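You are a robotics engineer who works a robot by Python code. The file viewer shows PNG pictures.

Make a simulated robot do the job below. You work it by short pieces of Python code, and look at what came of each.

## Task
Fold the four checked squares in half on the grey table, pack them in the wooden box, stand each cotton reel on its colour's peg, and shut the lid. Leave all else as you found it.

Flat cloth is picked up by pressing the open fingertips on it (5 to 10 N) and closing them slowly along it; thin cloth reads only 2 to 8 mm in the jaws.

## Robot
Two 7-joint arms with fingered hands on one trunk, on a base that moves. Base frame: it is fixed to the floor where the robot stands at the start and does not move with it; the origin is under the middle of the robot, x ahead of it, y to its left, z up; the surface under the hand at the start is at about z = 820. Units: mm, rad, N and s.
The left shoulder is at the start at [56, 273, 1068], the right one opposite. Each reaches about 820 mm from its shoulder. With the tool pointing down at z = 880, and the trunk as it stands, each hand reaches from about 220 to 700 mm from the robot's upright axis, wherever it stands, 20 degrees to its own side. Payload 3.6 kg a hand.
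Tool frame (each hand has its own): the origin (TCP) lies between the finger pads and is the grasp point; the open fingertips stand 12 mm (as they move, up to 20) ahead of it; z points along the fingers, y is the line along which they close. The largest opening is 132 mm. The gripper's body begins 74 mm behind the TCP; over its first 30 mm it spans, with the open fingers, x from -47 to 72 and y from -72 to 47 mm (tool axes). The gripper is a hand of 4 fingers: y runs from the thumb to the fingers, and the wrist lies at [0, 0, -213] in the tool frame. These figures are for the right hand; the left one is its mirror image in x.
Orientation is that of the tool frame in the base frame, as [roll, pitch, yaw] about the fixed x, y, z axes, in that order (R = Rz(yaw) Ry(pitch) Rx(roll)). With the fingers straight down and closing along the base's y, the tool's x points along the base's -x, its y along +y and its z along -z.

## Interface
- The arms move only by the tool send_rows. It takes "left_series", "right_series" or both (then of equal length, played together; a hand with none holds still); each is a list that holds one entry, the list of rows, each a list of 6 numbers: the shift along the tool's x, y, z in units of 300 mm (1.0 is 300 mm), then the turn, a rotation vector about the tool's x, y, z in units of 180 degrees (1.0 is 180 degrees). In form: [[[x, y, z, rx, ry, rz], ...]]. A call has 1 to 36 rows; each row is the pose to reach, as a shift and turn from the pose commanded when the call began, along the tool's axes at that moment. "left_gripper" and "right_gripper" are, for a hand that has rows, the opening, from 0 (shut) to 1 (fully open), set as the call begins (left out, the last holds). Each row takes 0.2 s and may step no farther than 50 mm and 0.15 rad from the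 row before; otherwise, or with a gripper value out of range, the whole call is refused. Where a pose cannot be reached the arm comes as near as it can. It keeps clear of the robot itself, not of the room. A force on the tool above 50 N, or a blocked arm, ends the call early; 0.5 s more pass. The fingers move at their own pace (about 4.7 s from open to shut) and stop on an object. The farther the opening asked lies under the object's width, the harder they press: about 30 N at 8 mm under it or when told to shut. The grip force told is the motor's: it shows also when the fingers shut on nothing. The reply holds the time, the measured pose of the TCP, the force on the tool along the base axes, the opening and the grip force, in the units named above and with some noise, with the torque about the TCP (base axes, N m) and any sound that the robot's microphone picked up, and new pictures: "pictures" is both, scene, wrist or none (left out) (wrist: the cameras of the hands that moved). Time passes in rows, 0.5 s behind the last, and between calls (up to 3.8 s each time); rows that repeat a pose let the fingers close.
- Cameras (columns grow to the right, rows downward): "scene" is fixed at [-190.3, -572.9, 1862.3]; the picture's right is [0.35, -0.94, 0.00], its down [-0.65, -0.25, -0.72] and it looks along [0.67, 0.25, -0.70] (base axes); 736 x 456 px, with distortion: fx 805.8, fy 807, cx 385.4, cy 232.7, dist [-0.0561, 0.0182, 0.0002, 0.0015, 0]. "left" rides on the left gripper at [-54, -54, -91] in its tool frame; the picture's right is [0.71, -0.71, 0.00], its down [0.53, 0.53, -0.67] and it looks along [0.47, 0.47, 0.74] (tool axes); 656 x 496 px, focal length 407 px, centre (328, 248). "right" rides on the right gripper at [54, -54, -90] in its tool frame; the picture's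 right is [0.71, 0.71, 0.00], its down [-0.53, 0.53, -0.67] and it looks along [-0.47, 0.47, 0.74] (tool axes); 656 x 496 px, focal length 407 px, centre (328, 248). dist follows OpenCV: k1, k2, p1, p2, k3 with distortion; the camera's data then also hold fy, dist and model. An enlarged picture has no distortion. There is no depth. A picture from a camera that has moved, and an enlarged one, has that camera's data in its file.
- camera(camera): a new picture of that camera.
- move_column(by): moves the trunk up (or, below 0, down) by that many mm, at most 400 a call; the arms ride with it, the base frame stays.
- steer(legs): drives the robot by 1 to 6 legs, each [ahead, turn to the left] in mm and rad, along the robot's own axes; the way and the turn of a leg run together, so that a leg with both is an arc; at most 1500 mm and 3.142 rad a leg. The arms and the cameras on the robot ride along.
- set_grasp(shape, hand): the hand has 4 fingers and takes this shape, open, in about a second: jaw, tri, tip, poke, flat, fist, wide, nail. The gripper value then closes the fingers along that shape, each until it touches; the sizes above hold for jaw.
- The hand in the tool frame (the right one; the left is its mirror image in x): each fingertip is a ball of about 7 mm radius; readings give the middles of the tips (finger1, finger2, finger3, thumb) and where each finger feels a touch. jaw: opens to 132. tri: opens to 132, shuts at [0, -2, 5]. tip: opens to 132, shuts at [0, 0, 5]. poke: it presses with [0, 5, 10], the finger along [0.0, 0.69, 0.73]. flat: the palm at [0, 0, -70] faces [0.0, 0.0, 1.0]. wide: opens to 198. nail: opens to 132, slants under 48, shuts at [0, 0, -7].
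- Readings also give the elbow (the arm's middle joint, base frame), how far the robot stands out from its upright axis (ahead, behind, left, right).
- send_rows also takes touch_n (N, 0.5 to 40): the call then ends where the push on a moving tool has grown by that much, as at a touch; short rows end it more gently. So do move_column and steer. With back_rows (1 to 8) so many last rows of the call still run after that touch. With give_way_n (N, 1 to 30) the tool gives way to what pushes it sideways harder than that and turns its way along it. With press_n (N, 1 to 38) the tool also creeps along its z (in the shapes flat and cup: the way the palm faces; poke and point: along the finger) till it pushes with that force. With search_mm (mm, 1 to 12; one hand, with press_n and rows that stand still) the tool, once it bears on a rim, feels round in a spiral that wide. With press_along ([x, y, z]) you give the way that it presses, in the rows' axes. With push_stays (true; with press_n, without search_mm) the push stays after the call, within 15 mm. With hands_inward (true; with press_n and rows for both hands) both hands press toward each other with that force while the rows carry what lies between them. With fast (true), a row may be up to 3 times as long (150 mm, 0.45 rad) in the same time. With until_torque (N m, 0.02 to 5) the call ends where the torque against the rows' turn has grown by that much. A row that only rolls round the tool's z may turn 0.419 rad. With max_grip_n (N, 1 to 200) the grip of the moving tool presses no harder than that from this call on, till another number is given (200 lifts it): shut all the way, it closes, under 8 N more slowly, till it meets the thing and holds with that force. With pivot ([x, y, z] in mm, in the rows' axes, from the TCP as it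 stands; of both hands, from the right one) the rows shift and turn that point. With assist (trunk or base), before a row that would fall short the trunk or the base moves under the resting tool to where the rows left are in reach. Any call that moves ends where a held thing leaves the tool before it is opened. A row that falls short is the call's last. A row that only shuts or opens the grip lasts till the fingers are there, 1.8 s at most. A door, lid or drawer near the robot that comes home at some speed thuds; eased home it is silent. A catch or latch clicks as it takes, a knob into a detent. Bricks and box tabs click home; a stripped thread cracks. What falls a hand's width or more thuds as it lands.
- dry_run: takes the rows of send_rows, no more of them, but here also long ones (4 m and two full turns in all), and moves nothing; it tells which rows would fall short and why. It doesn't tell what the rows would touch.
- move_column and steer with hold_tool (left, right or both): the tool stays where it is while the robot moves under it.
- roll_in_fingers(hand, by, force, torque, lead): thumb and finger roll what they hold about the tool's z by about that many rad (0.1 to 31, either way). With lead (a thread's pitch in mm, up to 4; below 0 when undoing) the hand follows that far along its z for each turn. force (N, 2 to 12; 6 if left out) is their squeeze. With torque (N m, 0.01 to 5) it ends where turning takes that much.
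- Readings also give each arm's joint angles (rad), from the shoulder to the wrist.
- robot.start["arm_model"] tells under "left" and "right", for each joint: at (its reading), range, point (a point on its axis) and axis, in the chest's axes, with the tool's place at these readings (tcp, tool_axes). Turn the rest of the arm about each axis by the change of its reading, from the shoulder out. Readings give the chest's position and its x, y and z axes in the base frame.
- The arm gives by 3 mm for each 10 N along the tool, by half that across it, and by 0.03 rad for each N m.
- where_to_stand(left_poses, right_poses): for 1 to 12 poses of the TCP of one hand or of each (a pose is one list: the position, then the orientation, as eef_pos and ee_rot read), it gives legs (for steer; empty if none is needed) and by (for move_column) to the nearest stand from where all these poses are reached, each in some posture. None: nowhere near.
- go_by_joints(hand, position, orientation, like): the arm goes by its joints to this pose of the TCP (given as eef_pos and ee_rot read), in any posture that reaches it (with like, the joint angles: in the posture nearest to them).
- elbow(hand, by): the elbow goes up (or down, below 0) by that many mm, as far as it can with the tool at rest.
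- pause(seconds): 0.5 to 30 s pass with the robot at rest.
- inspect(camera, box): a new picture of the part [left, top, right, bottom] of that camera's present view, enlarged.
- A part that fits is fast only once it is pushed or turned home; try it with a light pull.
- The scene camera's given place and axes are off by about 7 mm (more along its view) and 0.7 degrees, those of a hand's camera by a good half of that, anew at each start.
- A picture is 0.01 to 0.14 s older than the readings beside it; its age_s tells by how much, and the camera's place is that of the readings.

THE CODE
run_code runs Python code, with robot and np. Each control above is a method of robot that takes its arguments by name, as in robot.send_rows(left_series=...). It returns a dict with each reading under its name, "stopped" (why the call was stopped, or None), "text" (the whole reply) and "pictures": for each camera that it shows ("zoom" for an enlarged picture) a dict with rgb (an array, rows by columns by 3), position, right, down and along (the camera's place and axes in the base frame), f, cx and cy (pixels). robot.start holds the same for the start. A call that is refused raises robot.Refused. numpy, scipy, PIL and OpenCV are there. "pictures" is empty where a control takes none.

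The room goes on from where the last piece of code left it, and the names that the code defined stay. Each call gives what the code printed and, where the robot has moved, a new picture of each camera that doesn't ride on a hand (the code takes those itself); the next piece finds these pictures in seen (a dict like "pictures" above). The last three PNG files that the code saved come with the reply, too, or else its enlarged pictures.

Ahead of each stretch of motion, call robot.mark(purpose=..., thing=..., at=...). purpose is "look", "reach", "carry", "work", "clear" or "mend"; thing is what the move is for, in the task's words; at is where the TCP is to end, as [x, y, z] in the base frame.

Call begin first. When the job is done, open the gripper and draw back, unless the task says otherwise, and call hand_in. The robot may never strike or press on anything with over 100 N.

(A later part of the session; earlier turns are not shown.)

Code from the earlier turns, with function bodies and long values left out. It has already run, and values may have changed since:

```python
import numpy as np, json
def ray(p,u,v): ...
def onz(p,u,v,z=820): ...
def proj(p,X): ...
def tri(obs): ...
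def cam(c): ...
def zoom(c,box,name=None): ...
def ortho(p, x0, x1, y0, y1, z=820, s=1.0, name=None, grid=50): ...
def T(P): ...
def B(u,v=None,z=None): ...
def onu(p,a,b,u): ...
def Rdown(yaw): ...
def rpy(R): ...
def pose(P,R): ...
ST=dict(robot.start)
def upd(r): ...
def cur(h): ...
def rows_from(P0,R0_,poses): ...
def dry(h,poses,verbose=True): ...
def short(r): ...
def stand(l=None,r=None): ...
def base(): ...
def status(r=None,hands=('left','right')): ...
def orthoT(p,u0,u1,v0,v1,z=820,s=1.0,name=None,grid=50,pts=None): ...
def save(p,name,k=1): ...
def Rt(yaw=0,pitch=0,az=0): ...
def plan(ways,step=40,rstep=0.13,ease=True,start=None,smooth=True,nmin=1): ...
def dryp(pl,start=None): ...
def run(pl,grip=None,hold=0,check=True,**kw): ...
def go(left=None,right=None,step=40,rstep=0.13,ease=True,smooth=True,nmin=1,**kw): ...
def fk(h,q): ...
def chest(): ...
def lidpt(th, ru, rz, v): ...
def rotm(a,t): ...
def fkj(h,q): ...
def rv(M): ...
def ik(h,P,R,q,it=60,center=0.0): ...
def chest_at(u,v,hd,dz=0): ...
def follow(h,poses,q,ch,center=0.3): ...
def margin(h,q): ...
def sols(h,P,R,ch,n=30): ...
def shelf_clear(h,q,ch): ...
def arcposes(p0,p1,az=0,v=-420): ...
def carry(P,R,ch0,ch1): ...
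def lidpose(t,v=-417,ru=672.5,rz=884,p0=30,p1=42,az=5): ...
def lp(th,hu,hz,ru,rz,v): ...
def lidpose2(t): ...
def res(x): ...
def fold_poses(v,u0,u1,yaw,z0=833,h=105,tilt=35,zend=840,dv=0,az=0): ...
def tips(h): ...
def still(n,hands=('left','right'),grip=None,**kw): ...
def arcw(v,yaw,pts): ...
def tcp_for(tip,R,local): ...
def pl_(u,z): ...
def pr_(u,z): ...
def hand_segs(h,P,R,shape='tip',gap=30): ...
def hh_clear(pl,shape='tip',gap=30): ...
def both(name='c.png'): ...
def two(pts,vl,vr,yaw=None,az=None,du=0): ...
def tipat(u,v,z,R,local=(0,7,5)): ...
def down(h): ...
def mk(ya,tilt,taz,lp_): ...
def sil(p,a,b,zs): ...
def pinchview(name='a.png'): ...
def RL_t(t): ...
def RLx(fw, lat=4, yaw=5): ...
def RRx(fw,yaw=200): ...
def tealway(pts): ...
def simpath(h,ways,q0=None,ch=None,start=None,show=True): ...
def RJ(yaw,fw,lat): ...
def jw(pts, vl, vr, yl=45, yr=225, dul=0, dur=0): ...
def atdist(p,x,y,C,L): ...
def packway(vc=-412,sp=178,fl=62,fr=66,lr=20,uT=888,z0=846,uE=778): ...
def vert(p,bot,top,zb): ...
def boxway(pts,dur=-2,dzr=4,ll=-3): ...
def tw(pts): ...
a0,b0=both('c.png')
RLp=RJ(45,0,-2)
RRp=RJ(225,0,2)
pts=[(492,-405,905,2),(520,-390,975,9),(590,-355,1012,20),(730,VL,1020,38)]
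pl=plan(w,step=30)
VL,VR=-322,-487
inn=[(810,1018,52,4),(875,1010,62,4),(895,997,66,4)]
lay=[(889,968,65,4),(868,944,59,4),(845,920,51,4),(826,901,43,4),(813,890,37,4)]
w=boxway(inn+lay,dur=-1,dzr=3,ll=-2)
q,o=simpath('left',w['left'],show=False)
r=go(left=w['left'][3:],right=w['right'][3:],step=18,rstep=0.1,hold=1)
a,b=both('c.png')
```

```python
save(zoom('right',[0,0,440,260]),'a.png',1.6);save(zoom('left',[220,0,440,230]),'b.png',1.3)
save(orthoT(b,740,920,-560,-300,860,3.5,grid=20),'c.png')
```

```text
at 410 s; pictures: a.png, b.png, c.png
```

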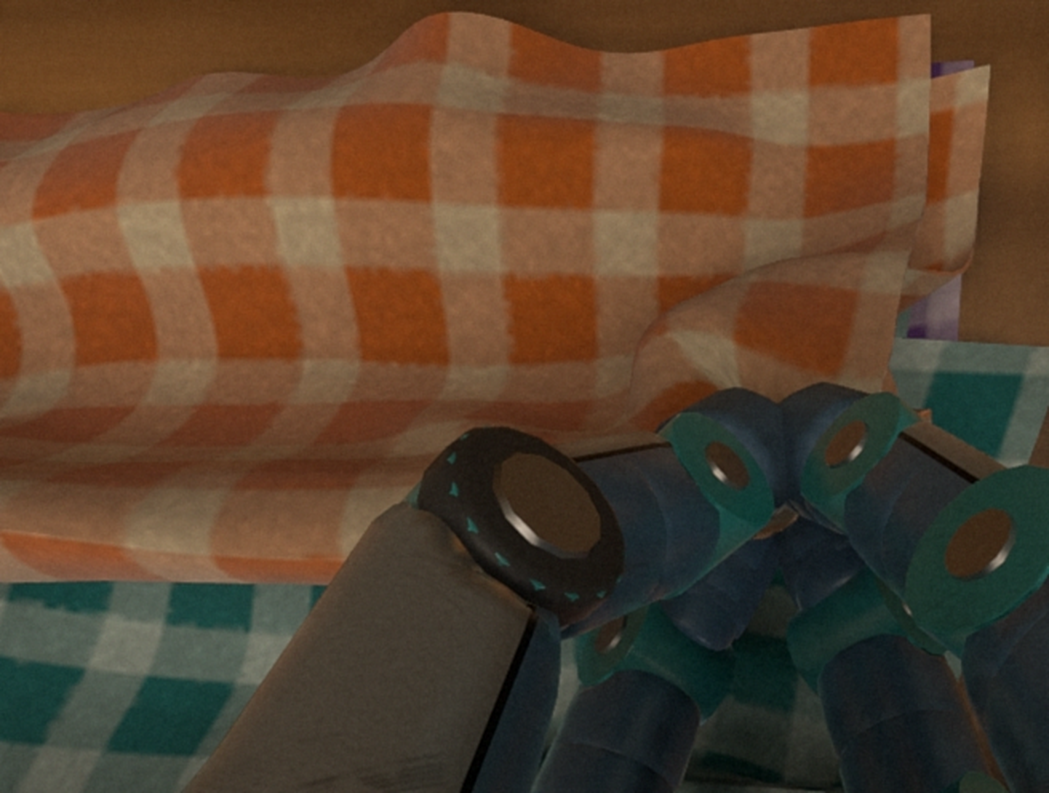

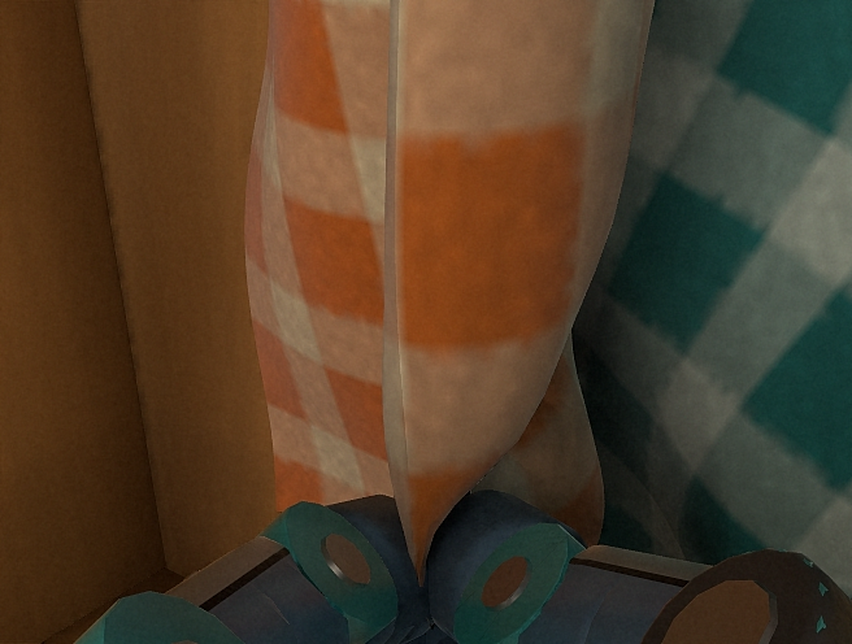

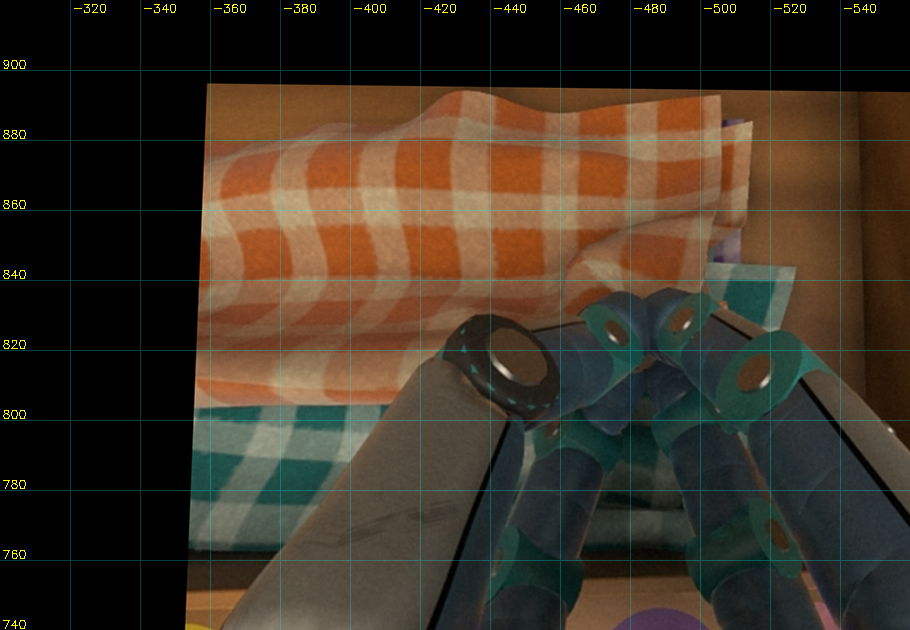

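```python
r=go(**boxway([(799,887,34,4)],dur=-1,dzr=5,ll=-2),step=7)
robot.mark(purpose='clear',thing='orange checked square',at=B(740,VL,975).tolist())
r=go(**boxway([(795,889,32,4),(787,895,30,4)],dur=-1,dzr=6,ll=-2),nmin=5,ease=False,grip=30)
r=go(left=[(B(774,VL,915),RJ(45,27,-2)),(B(700,VL+25,985),RJ(45,22,0))],right=[(B(774,VR,922),RJ(225,30,4)),(B(735,VR+20,1000),RJ(225,42,6))],step=26,grip={'left':54,'right':54},hold=1)
status(r);a,b=both('c.png');s=zoom('scene',[485,245,685,365]);save(s,'b.png',1.4);save(zoom('right',[60,0,560,280]),'a.png',1.6)
```

```text
left P [ 699.  -296.6  984.2] z [0.37, 0.0, -0.93] y [0.66, 0.7, 0.27] F [-0.3  1.1  0.3] gap 54.3 grip 0.0 elbow [ 461.5  -61.7 1118.1] q [1.83, 0.78, -1.19, 1.42, -1.67, 1.59, -1.31]
right P [ 734.9 -466.9 1000.1] z [0.67, 0.1, -0.74] y [-0.5, -0.67, -0.54] F [0.6 0.3 0.5] gap 55.1 grip 0.0 elbow [ 466.3 -745.1 1118.7] q [1.87, 0.64, -1.26, 1.44, -1.97, 1.33, 0.48]
base (array([ 103.2, -423.6]), -0.5) t 414.4
at 414 s; pictures: scene, c.png, b.png, a.png
```

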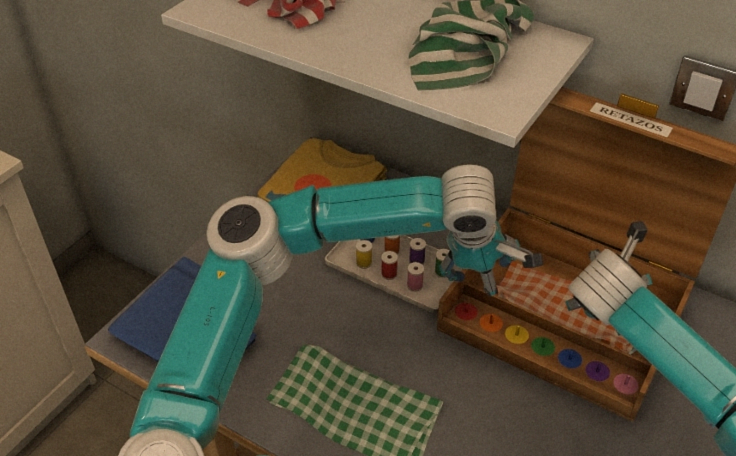

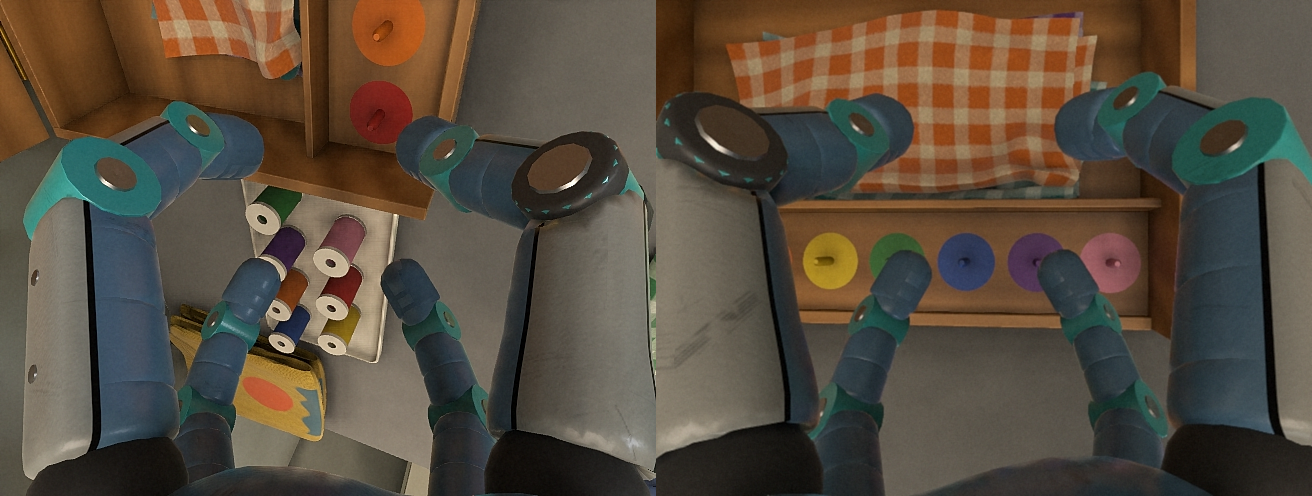

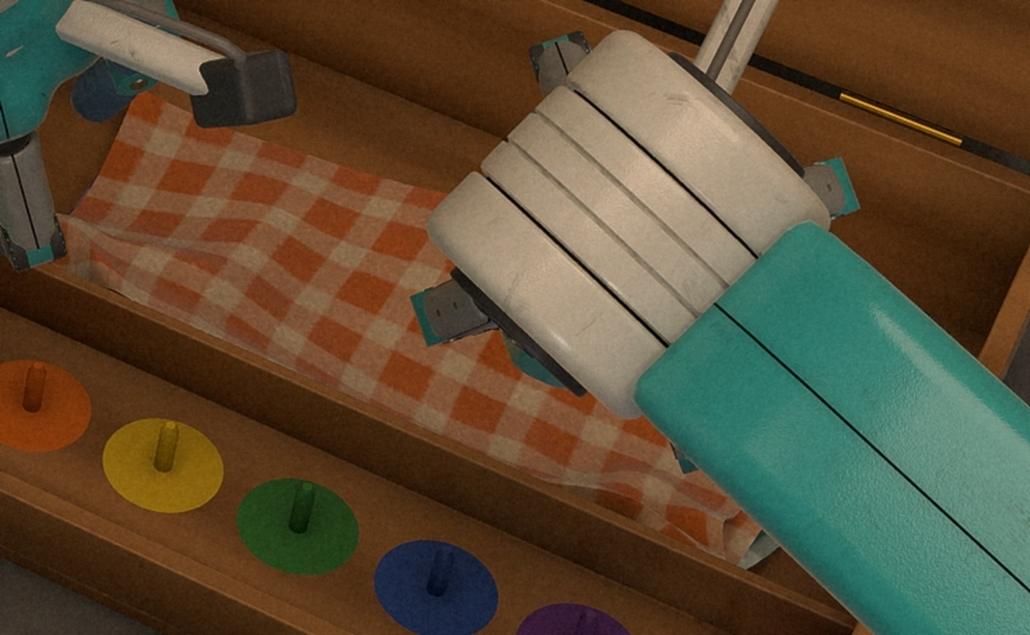

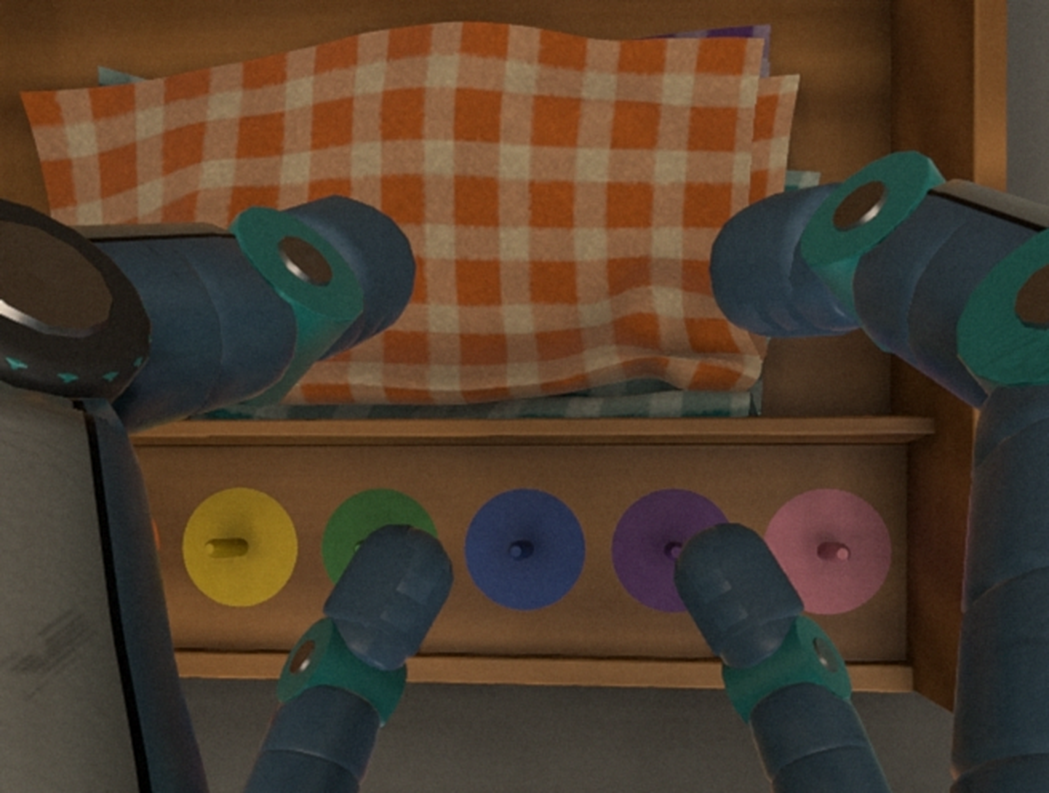

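```python
a_reel1=zoom('left',[230,160,400,370]);s_reel1=zoom('scene',[335,205,470,305])
sg=zoom('scene',[255,330,455,456]);save(orthoT(sg,400,600,-360,-40,826,3,grid=20),'a.png')
for vr,lr in[(-290,4),(-290,8),(-295,6)]:
    pl=plan(dict(left=[(B(600,-180,960),RJ(45,10,0)),(B(540,-105,885),RJ(45,0,-2)),(B(540,-105,835),RJ(45,0,-2))],right=[(B(630,-365,965),RJ(225,18,6)),(B(540,vr,885),RJ(225,0,lr)),(B(540,vr,835),RJ(225,0,lr))]),step=36)
    print(vr,lr,hh_clear(pl,'jaw',54),dryp(pl)[:300])
```

```text
-290 4 16.7 every row is in reach
-290 8 16.7 every row is in reach
-295 6 16.4 every row is in reach
at 414 s; pictures: scene, a.png
```

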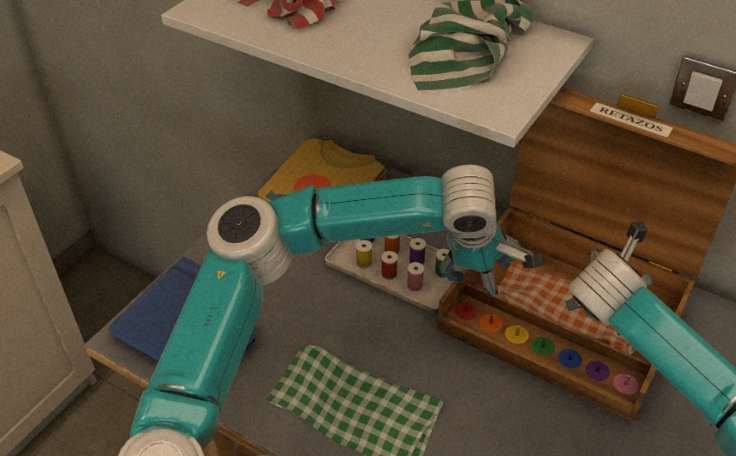

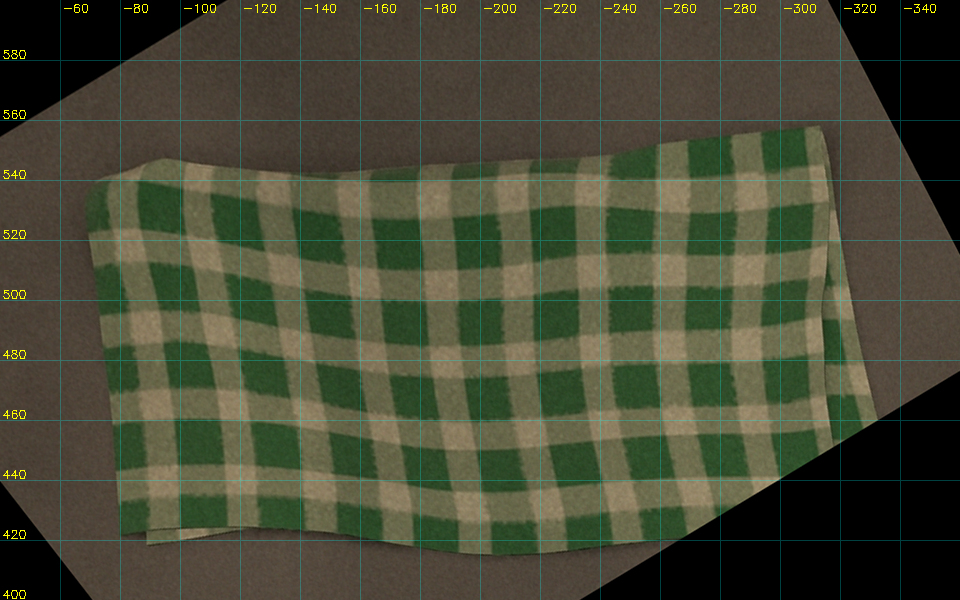

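```python
robot.mark(purpose='reach',thing='green checked square',at=B(530,-112,885).tolist())
RLp=Rt(49,2,-86);RRp=Rt(229,4,94)
pl=plan(dict(left=[(B(600,-185,960),RJ(47,10,0)),(B(530,-112,885),RLp)],right=[(B(630,-360,965),RJ(227,18,6)),(B(540,-282,885),RRp)]),step=36)
r=run(pl,grip=56,hold=1);status(r);a0,b0=both('c.png')
im=np.hstack([orthoT(a0,440,620,-220,-20,830,3,grid=20),orthoT(b0,440,620,-380,-180,830,3,grid=20)]);save(im,'a.png')
s=zoom('scene',[485,245,685,365]);save(s,'b.png',1.4)
```

```text
left P [ 530.2 -112.3  885.2] z [0.01, -0.03, -1.0] y [0.66, 0.75, -0.02] F [-0.2  0.2  0.4] gap 55.9 grip 0.0 elbow [ 338.1  112.9 1085.9] q [1.46, 1.43, -1.13, 2.04, -1.34, 1.57, -1.33]
right P [ 540.5 -283.   884.8] z [0.0, 0.07, -1.0] y [-0.66, -0.75, -0.06] F [0.1 0.3 0.7] gap 56.6 grip 0.1 elbow [ 452.9 -573.7 1068.9] q [1.87, 0.05, -1.18, 1.05, -1.49, 1.6, 0.52]
base (array([ 103.2, -423.6]), -0.5) t 416.9
at 417 s; pictures: scene, c.png, a.png, b.png
```

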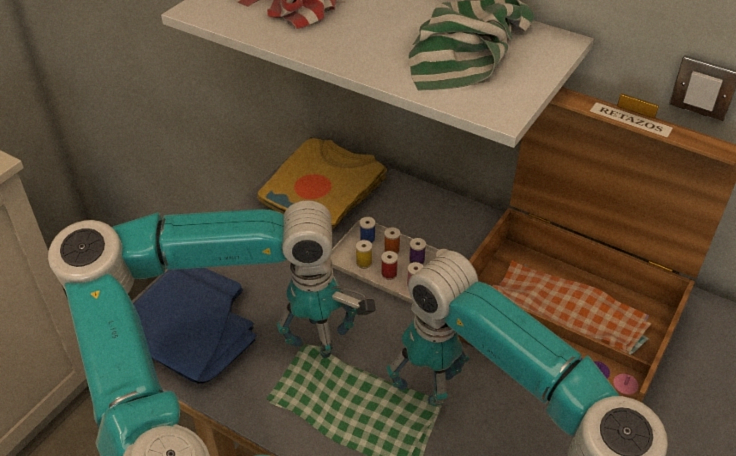

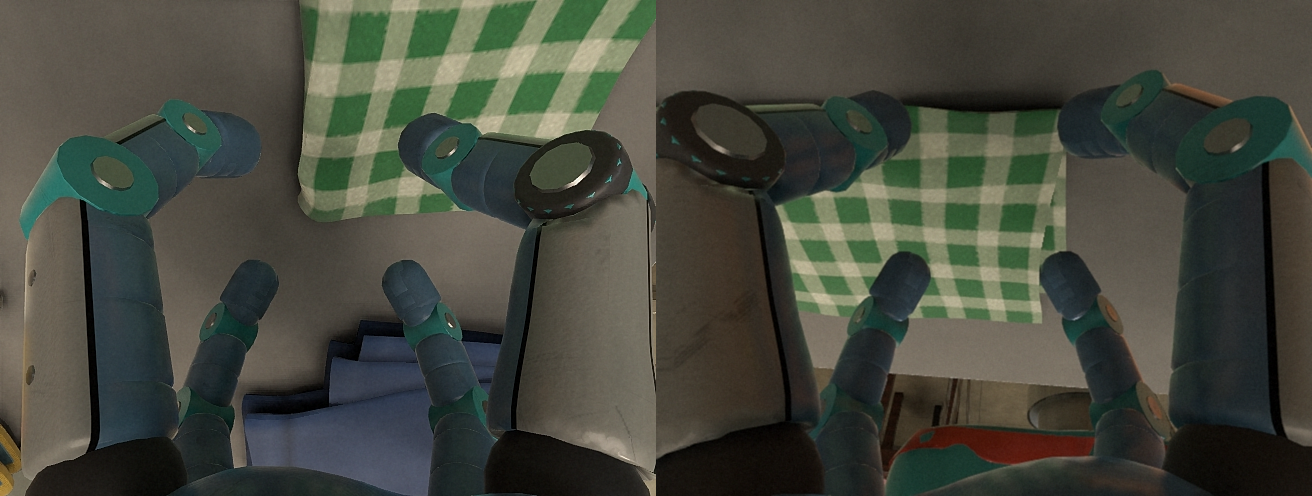

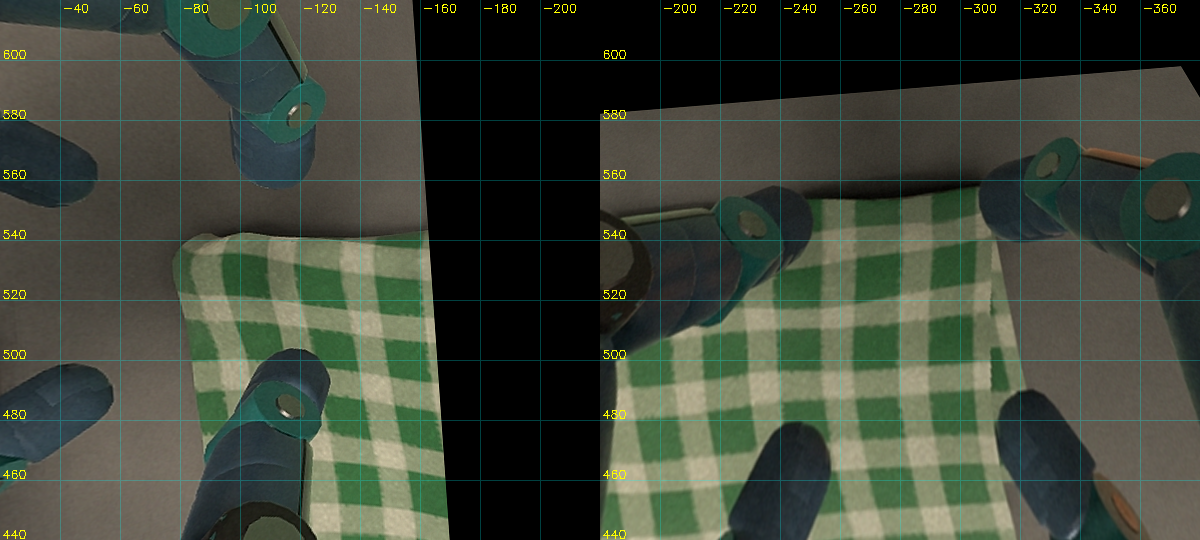

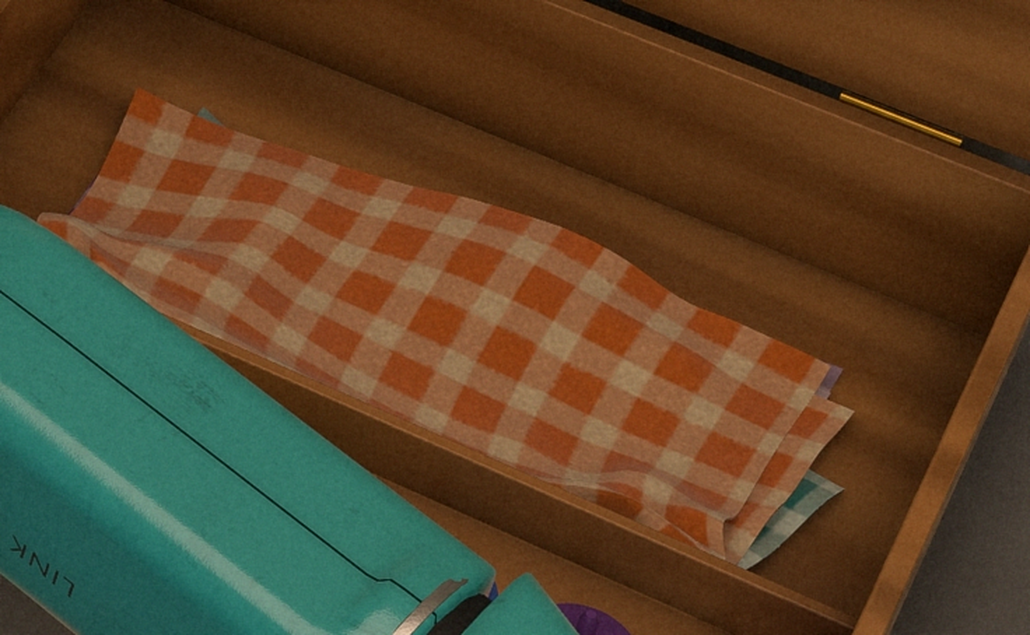

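```python
robot.mark(purpose='reach',thing='green checked square',at=B(529,-118,835).tolist())
RLp=Rt(47,1,-88);RRp=Rt(229,2,94)
pl=plan(dict(left=[(B(528,-117,858),RLp),(B(528,-117,837),RLp)],right=[(B(541,-277,858),RRp),(B(541,-277,838),RRp)]),step=16);print(hh_clear(pl,'jaw',54))
r=run(pl)
r=still(4,press_n=3);status(r);a,b=both('c.png')
save(np.hstack([b0['rgb'][60:330,200:470],b['rgb'][60:330,200:470]]),'a.png',2.4)
save(np.hstack([a0['rgb'][0:330,200:470],a['rgb'][0:330,200:470]]),'b.png',2.2)
```

```text
0.2
Traceback (most recent call last):
  File "code173", line 4, in <module>
    r=run(pl)
  File "code10", line 34, in run
    if 'fall short' in t: raise RuntimeError('dry run: '+t)
                          ^^^^^^^^^^^^^^^^^^^^^^^^^^^^^^^^^
RuntimeError: dry run: right hand would fall short: row 1, 2, 3, 4, 5 (row 1: the arm would meet the robot's body; short by 6.0 mm and 0.0 rad; the last pose is in reach with the trunk moved by -200.0 mm; with assist the robot looks for a place from which the rows are in reach)
at 417 s; pictures: scene
```

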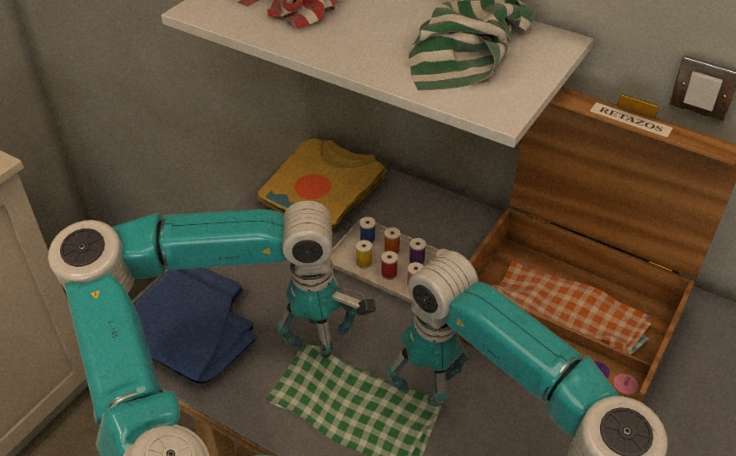

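```python
for lr in(5,6,7,8):
    RRp=Rt(229,lr,94)
    pl=plan(dict(left=[(B(528,-117,858),RLp),(B(528,-117,837),RLp)],right=[(B(541,-279,858),RRp),(B(541,-279,838),RRp)]),step=16)
    pl2=plan(dict(right=[(B(541,-279,858),RRp),(B(541,-279,833),RRp),(B(533,-279,833),RRp),(B(533,-285,880),RRp)]),step=16)
    t=dryp(pl2);print(lr,hh_clear(pl,'jaw',54),t[:100])
    if 'short' not in t: break
r=run(pl)
r=still(4,press_n=3);status(r);a,b=both('c.png')
save(np.hstack([b0['rgb'][60:330,200:470],b['rgb'][60:330,200:470]]),'a.png',2.4)
save(np.hstack([a0['rgb'][0:330,200:470],a['rgb'][0:330,200:470]]),'b.png',2.2)
```

```text
5 7.4 every row is in reach
left P [ 528.3 -117.2  832.5] z [-0.01, -0.02, -1.0] y [0.68, 0.73, -0.02] F [-0.7  0.1  0.3] gap 55.9 grip 0.1 elbow [ 346.6  111.3 1064.2] q [1.37, 1.39, -1.17, 2.06, -1.45, 1.49, -1.34]
right P [ 540.7 -278.9  835.8] z [-0.01, 0.08, -1.0] y [-0.66, -0.75, -0.06] F [ 0.2 -0.4  2.3] gap 57.0 grip 0.0 elbow [ 455.2 -573.4 1040.8] q [1.79, 0.03, -1.24, 1.05, -1.53, 1.52, 0.51]
base (array([ 103.2, -423.6]), -0.5) t 419.8
at 420 s; pictures: scene, c.png, a.png, b.png
```

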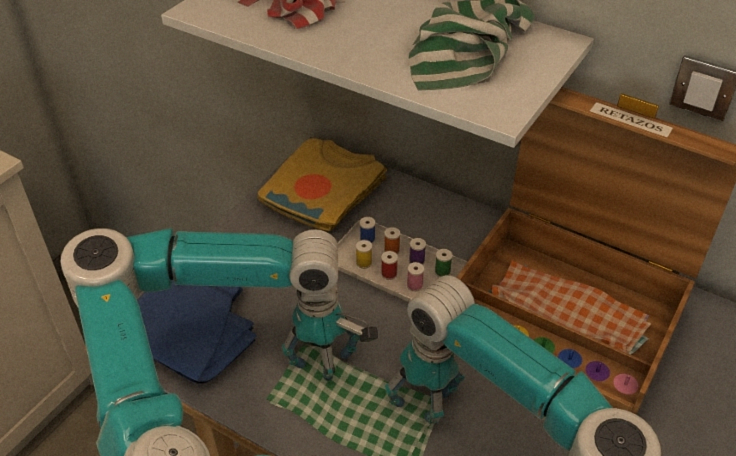

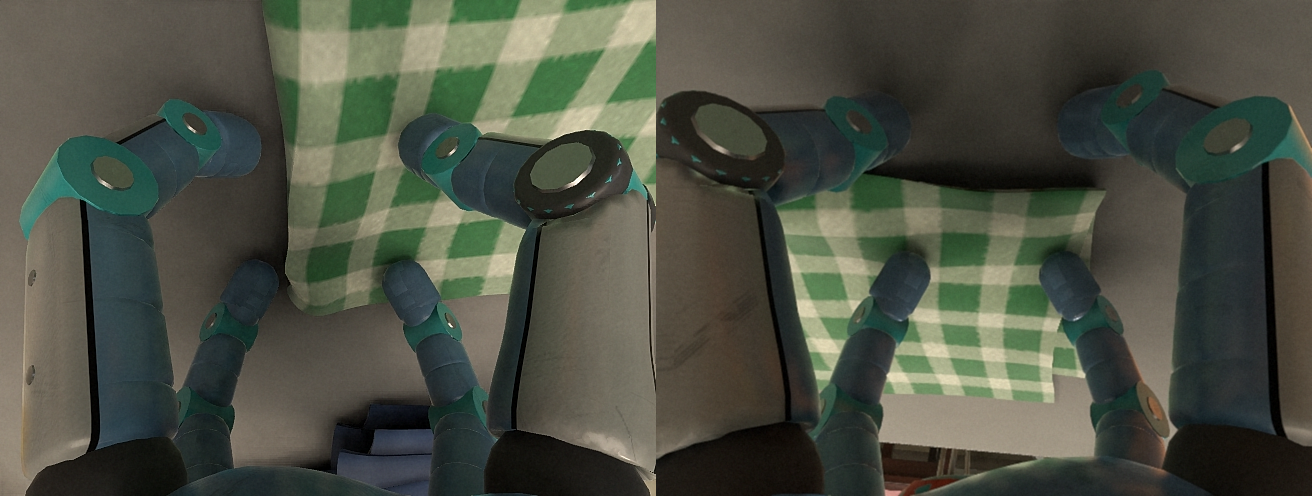

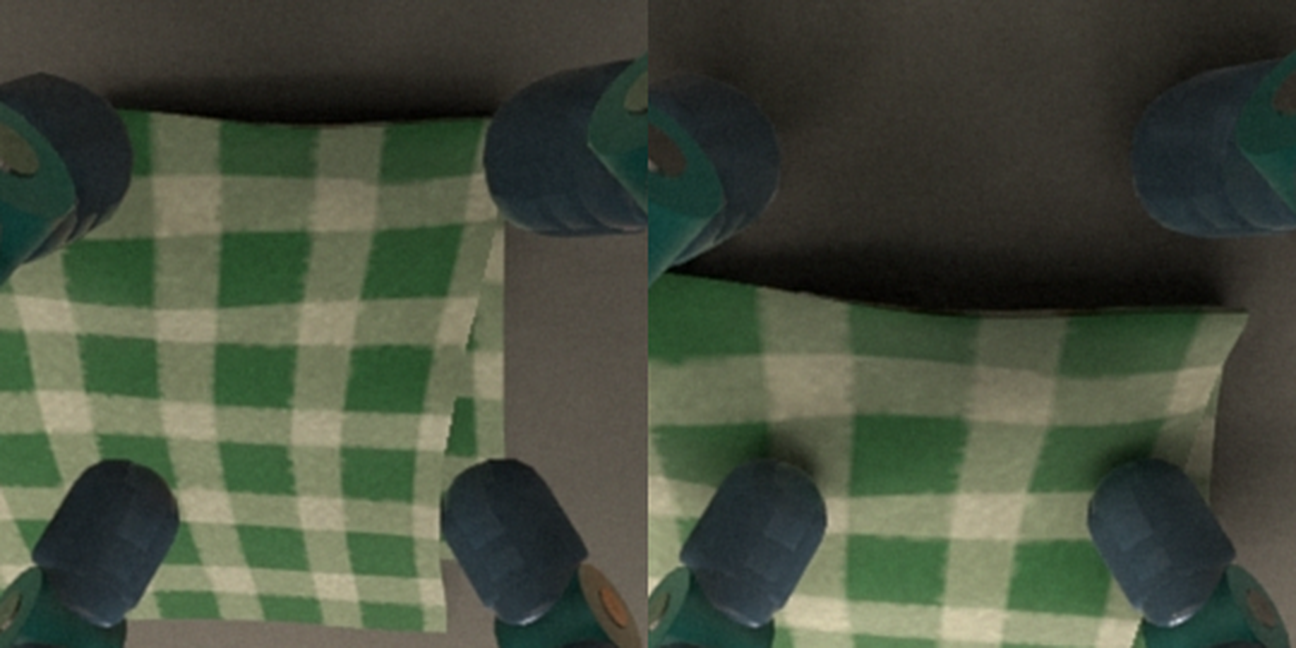

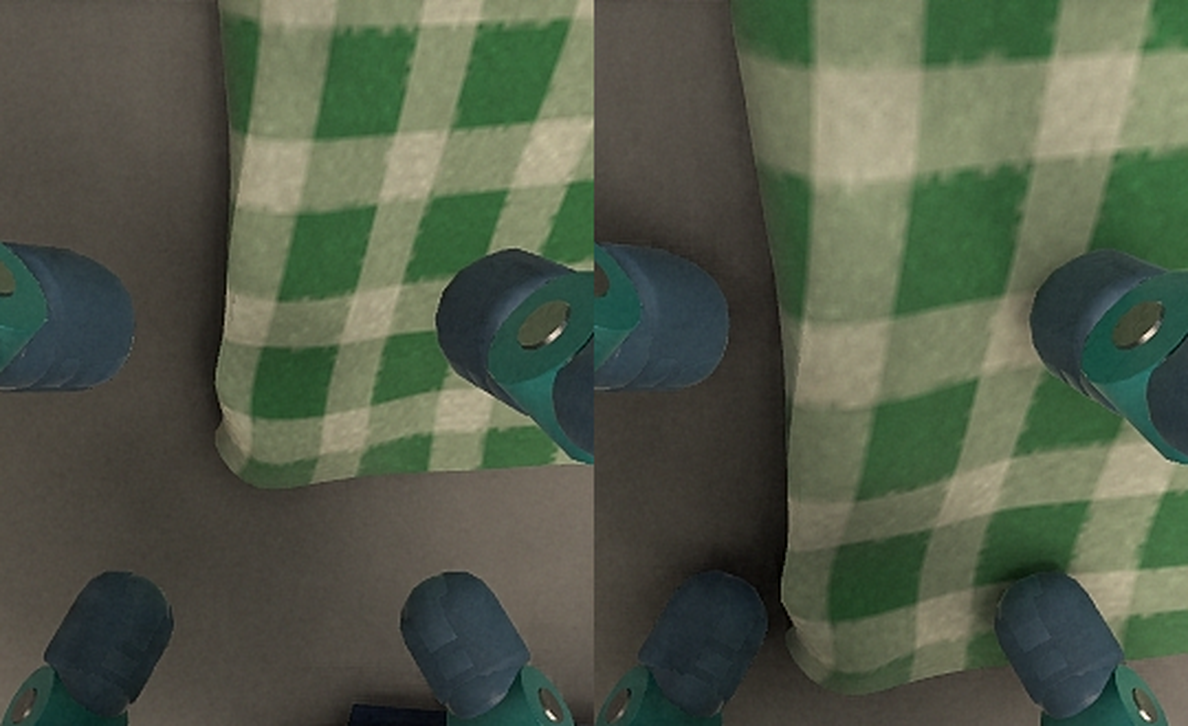

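```python
Pl,Rl=cur('left');Pr,Rr=cur('right')
d=B(-7,0,0)-B(0,0,0)
r=go(left=[(Pl+d*0.6+[0,0,-0.5],Rl)],right=[(Pr+d+[0,0,-0.5],Rr)],nmin=6,ease=False,hold=5,grip=0,press_n=4,max_grip_n=15)
status(r);print(ST['left_fingertips'],ST['right_fingertips']);pinchview();both('c.png')
```

```text
left P [ 524.6 -117.8  835. ] z [0.0, -0.02, -1.0] y [0.68, 0.73, -0.01] F [ 0.1 -0.5  7.4] gap 0.0 grip 15.2 elbow [ 343.2  113.7 1065. ] q [1.37, 1.4, -1.17, 2.08, -1.45, 1.48, -1.33]
right P [ 534.1 -278.7  837.4] z [-0.01, 0.09, -1.0] y [-0.66, -0.75, -0.06] F [ 0.4 -0.9  8.7] gap 0.0 grip 10.0 elbow [ 456.5 -576.2 1041.9] q [1.79, 0.04, -1.23, 1.09, -1.53, 1.52, 0.54]
base (array([ 103.2, -423.6]), -0.5) t 422.5
  > left_touch: [-, [3.4, 7.5, 17.3], -, -]
  > right_touch: [[5.4, 1.0, 12.8], -, -, -]
[[-9.8, 0.0, 6.7], [-0.1, 6.9, 9.1], [10.0, -0.4, 7.9], [0.2, -8.5, 6.6]] [[5.4, -0.1, 9.1], [-0.4, 14.3, 5.5], [-6.0, -0.4, 7.8], [0.1, -6.0, 8.2]]
at 423 s; pictures: scene, a.png, c.png
```

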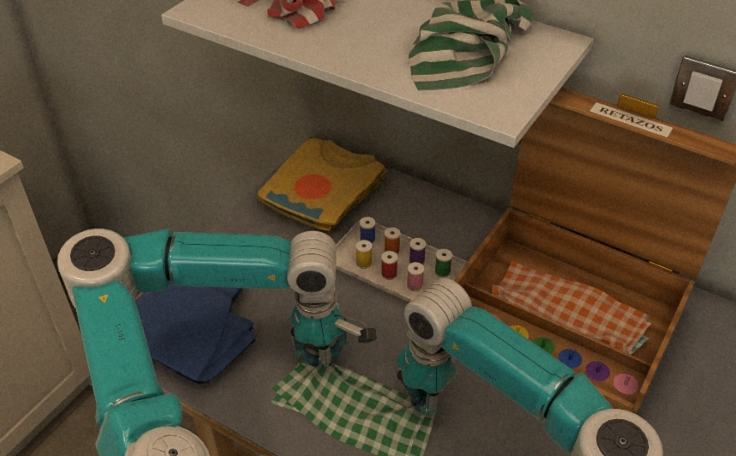

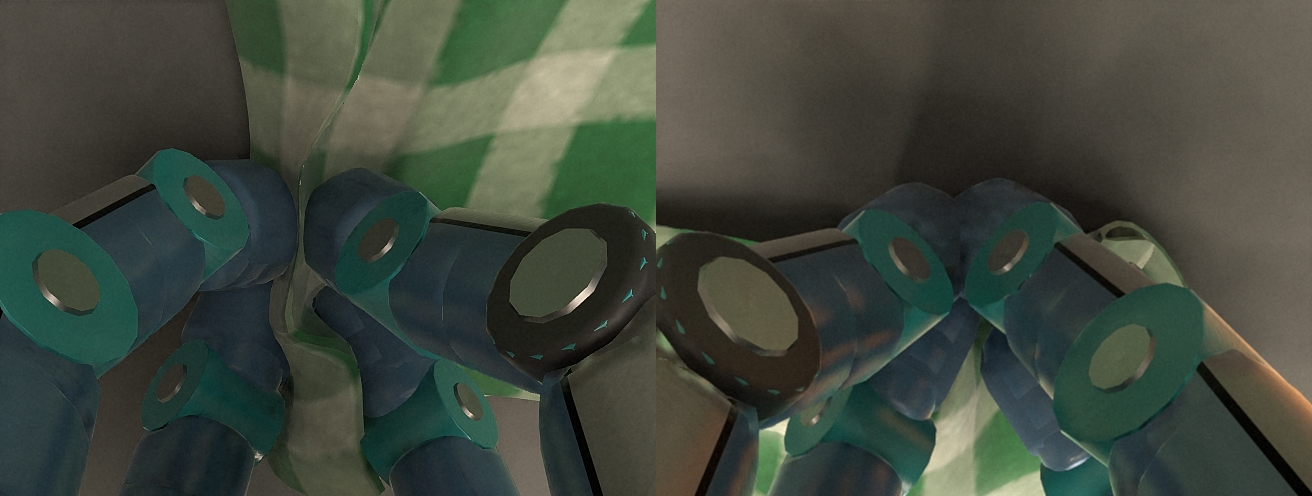

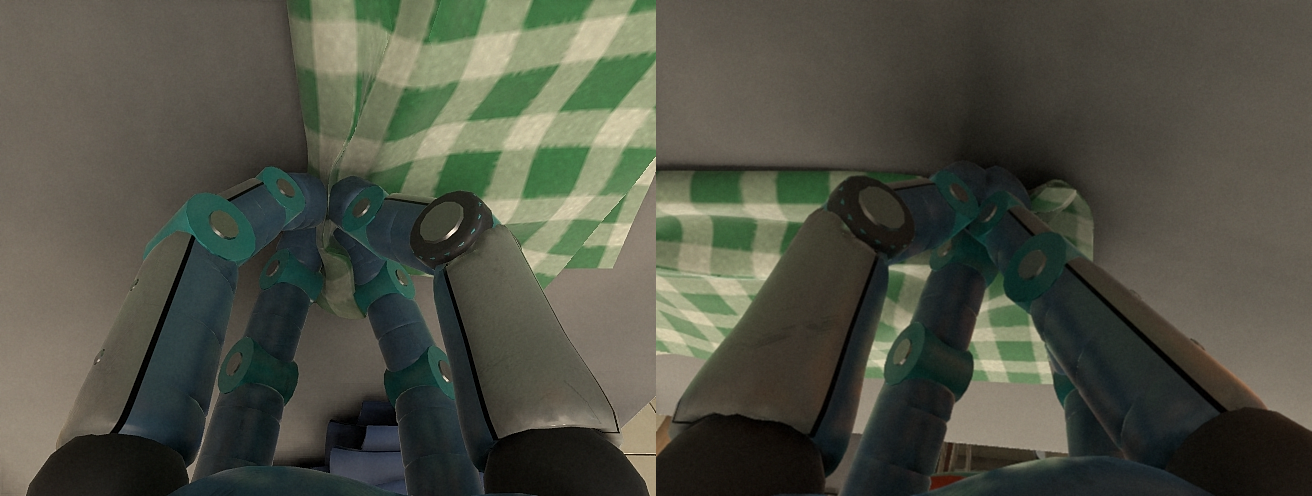

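```python
robot.mark(purpose='carry',thing='green checked square',at=B(525,-120,850).tolist())
Pl,Rl=cur('left');Pr,Rr=cur('right')
d=B(0,-2,15)-B(0,0,0)
r=go(left=[(Pl+d,Rl)],right=[(Pr+d,Rr)],step=6)
status(r);print(ST['left_fingertips'],ST['right_fingertips']);pinchview();both('c.png');zoom('scene',[255,330,455,456],'b.png');
```

```text
left P [ 523.9 -119.1  846.8] z [-0.0, -0.02, -1.0] y [0.68, 0.73, -0.02] F [-0.6  0.4  0. ] gap 0.0 grip 15.0 elbow [ 344.4  112.  1069.1] q [1.39, 1.4, -1.15, 2.08, -1.42, 1.51, -1.32]
right P [ 534.  -280.7  849.1] z [-0.01, 0.09, -1.0] y [-0.66, -0.75, -0.06] F [0.4 0.8 0.5] gap 0.0 grip 15.1 elbow [ 456.9 -578.  1049. ] q [1.81, 0.05, -1.22, 1.1, -1.52, 1.53, 0.55]
base (array([ 103.2, -423.6]), -0.5) t 424.3
[[-8.5, 0.5, 5.8], [-0.1, 6.9, 9.1], [9.1, 0.3, 7.1], [0.2, -8.5, 6.6]] [[3.8, -0.3, 9.5], [-0.2, 8.5, 2.4], [-3.0, -0.4, 9.3], [0.5, -6.8, 7.0]]
at 424 s; pictures: scene, a.png, c.png, b.png
```

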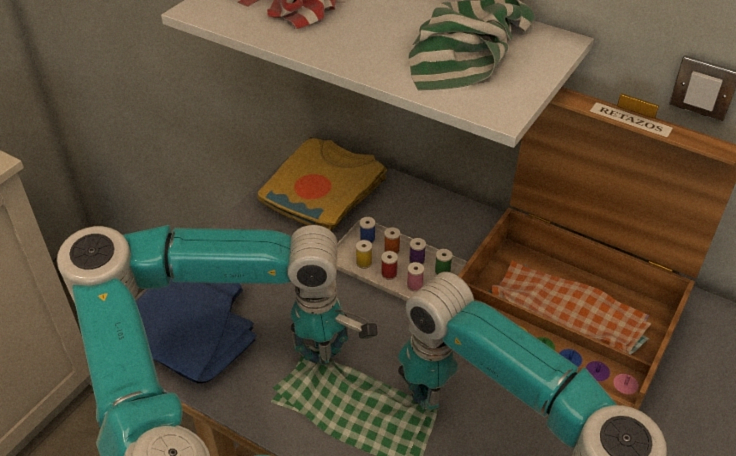

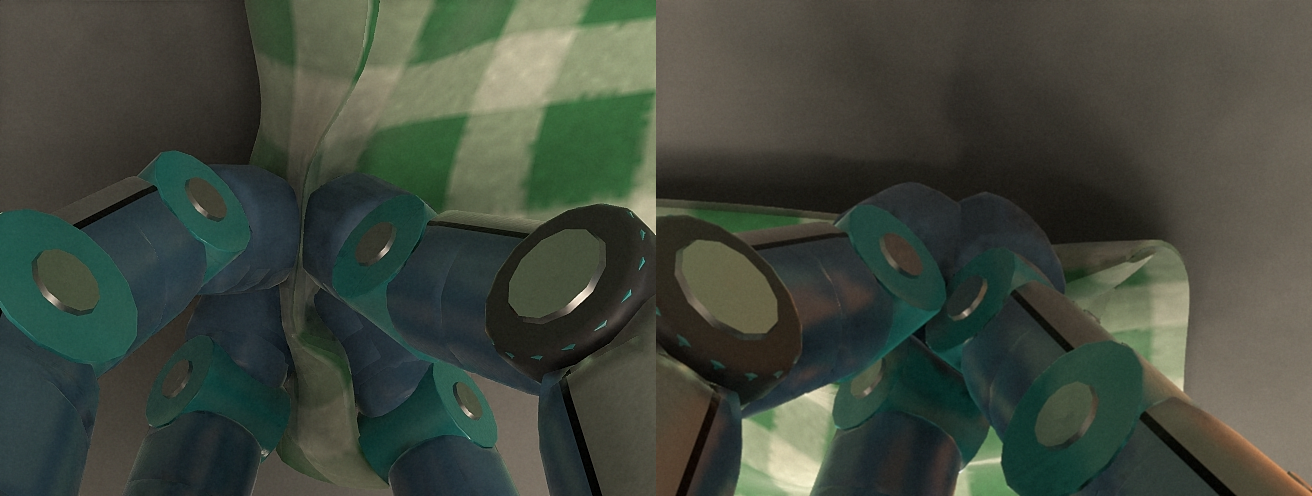

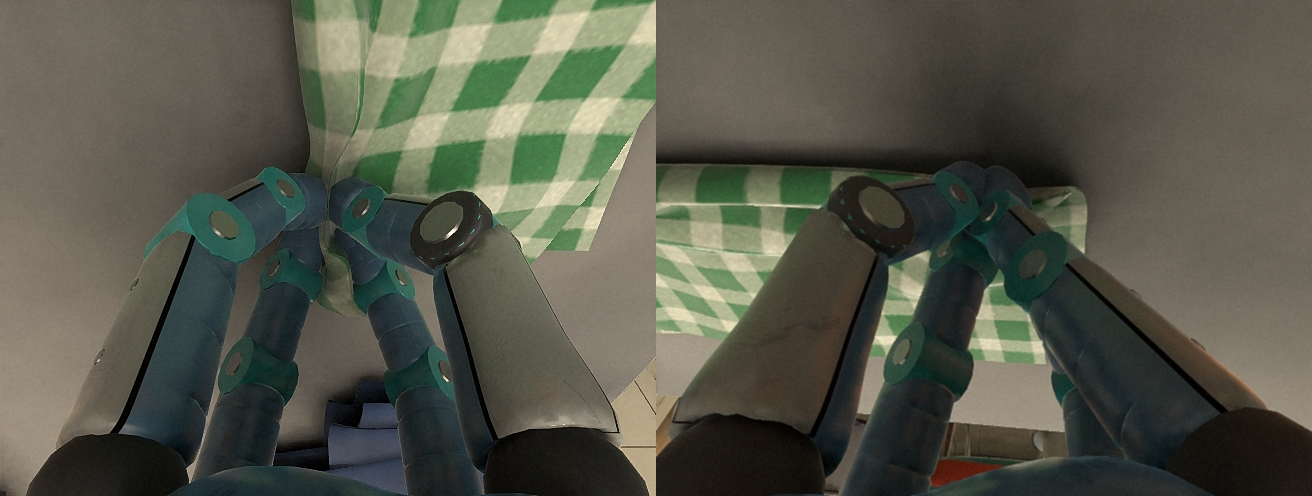

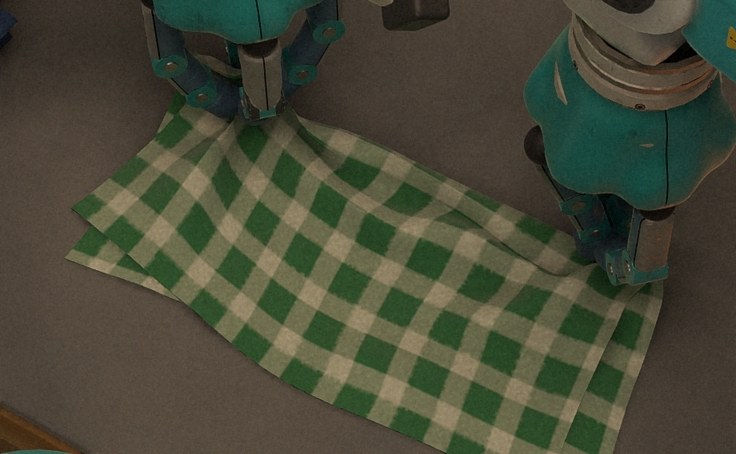

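```python
VL,VR=-321,-481
robot.mark(purpose='carry',thing='green checked square',at=B(730,VL,1020).tolist())
pts=[(522,-136,900,2,9),(540,-195,975,10,6),(605,-280,1014,22,2),(730,VL,1020,40,0)]
w=dict(left=[(B(u,v,z),RJ(46,f,-1)) for u,v,z,f,du in pts],right=[(B(u+du,v-160.5,z+2),RJ(226,f,5)) for u,v,z,f,du in pts])
q,o=simpath('left',w['left'],show=False);print('shelf',[round(x[2]) for x in o])
pl=plan(w,step=30);print(hh_clear(pl,'jaw',0))
r=run(pl,hold=1);status(r);a,b=both('c.png');s=zoom('scene',[420,180,736,420],'b.png')
```

```text
shelf [164, 155, 119, 55]
4.4
left P [ 730.1 -321.  1020.1] z [0.65, -0.02, -0.76] y [0.53, 0.72, 0.44] F [-0.3  1.8  0.7] gap 0.0 grip 15.1 elbow [ 460.6  -65.8 1126. ] q [1.85, 0.77, -1.2, 1.52, -1.94, 1.46, -1.17]
right P [ 730.6 -481.2 1021.9] z [0.64, 0.08, -0.77] y [-0.52, -0.7, -0.5] F [0.4 0.4 0.3] gap 0.4 grip 3.1 elbow [ 462.9 -749.6 1127. ] q [1.88, 0.65, -1.21, 1.41, -1.92, 1.41, 0.39]
base (array([ 103.2, -423.6]), -0.5) t 427.9
at 428 s; pictures: scene, c.png, b.png
```

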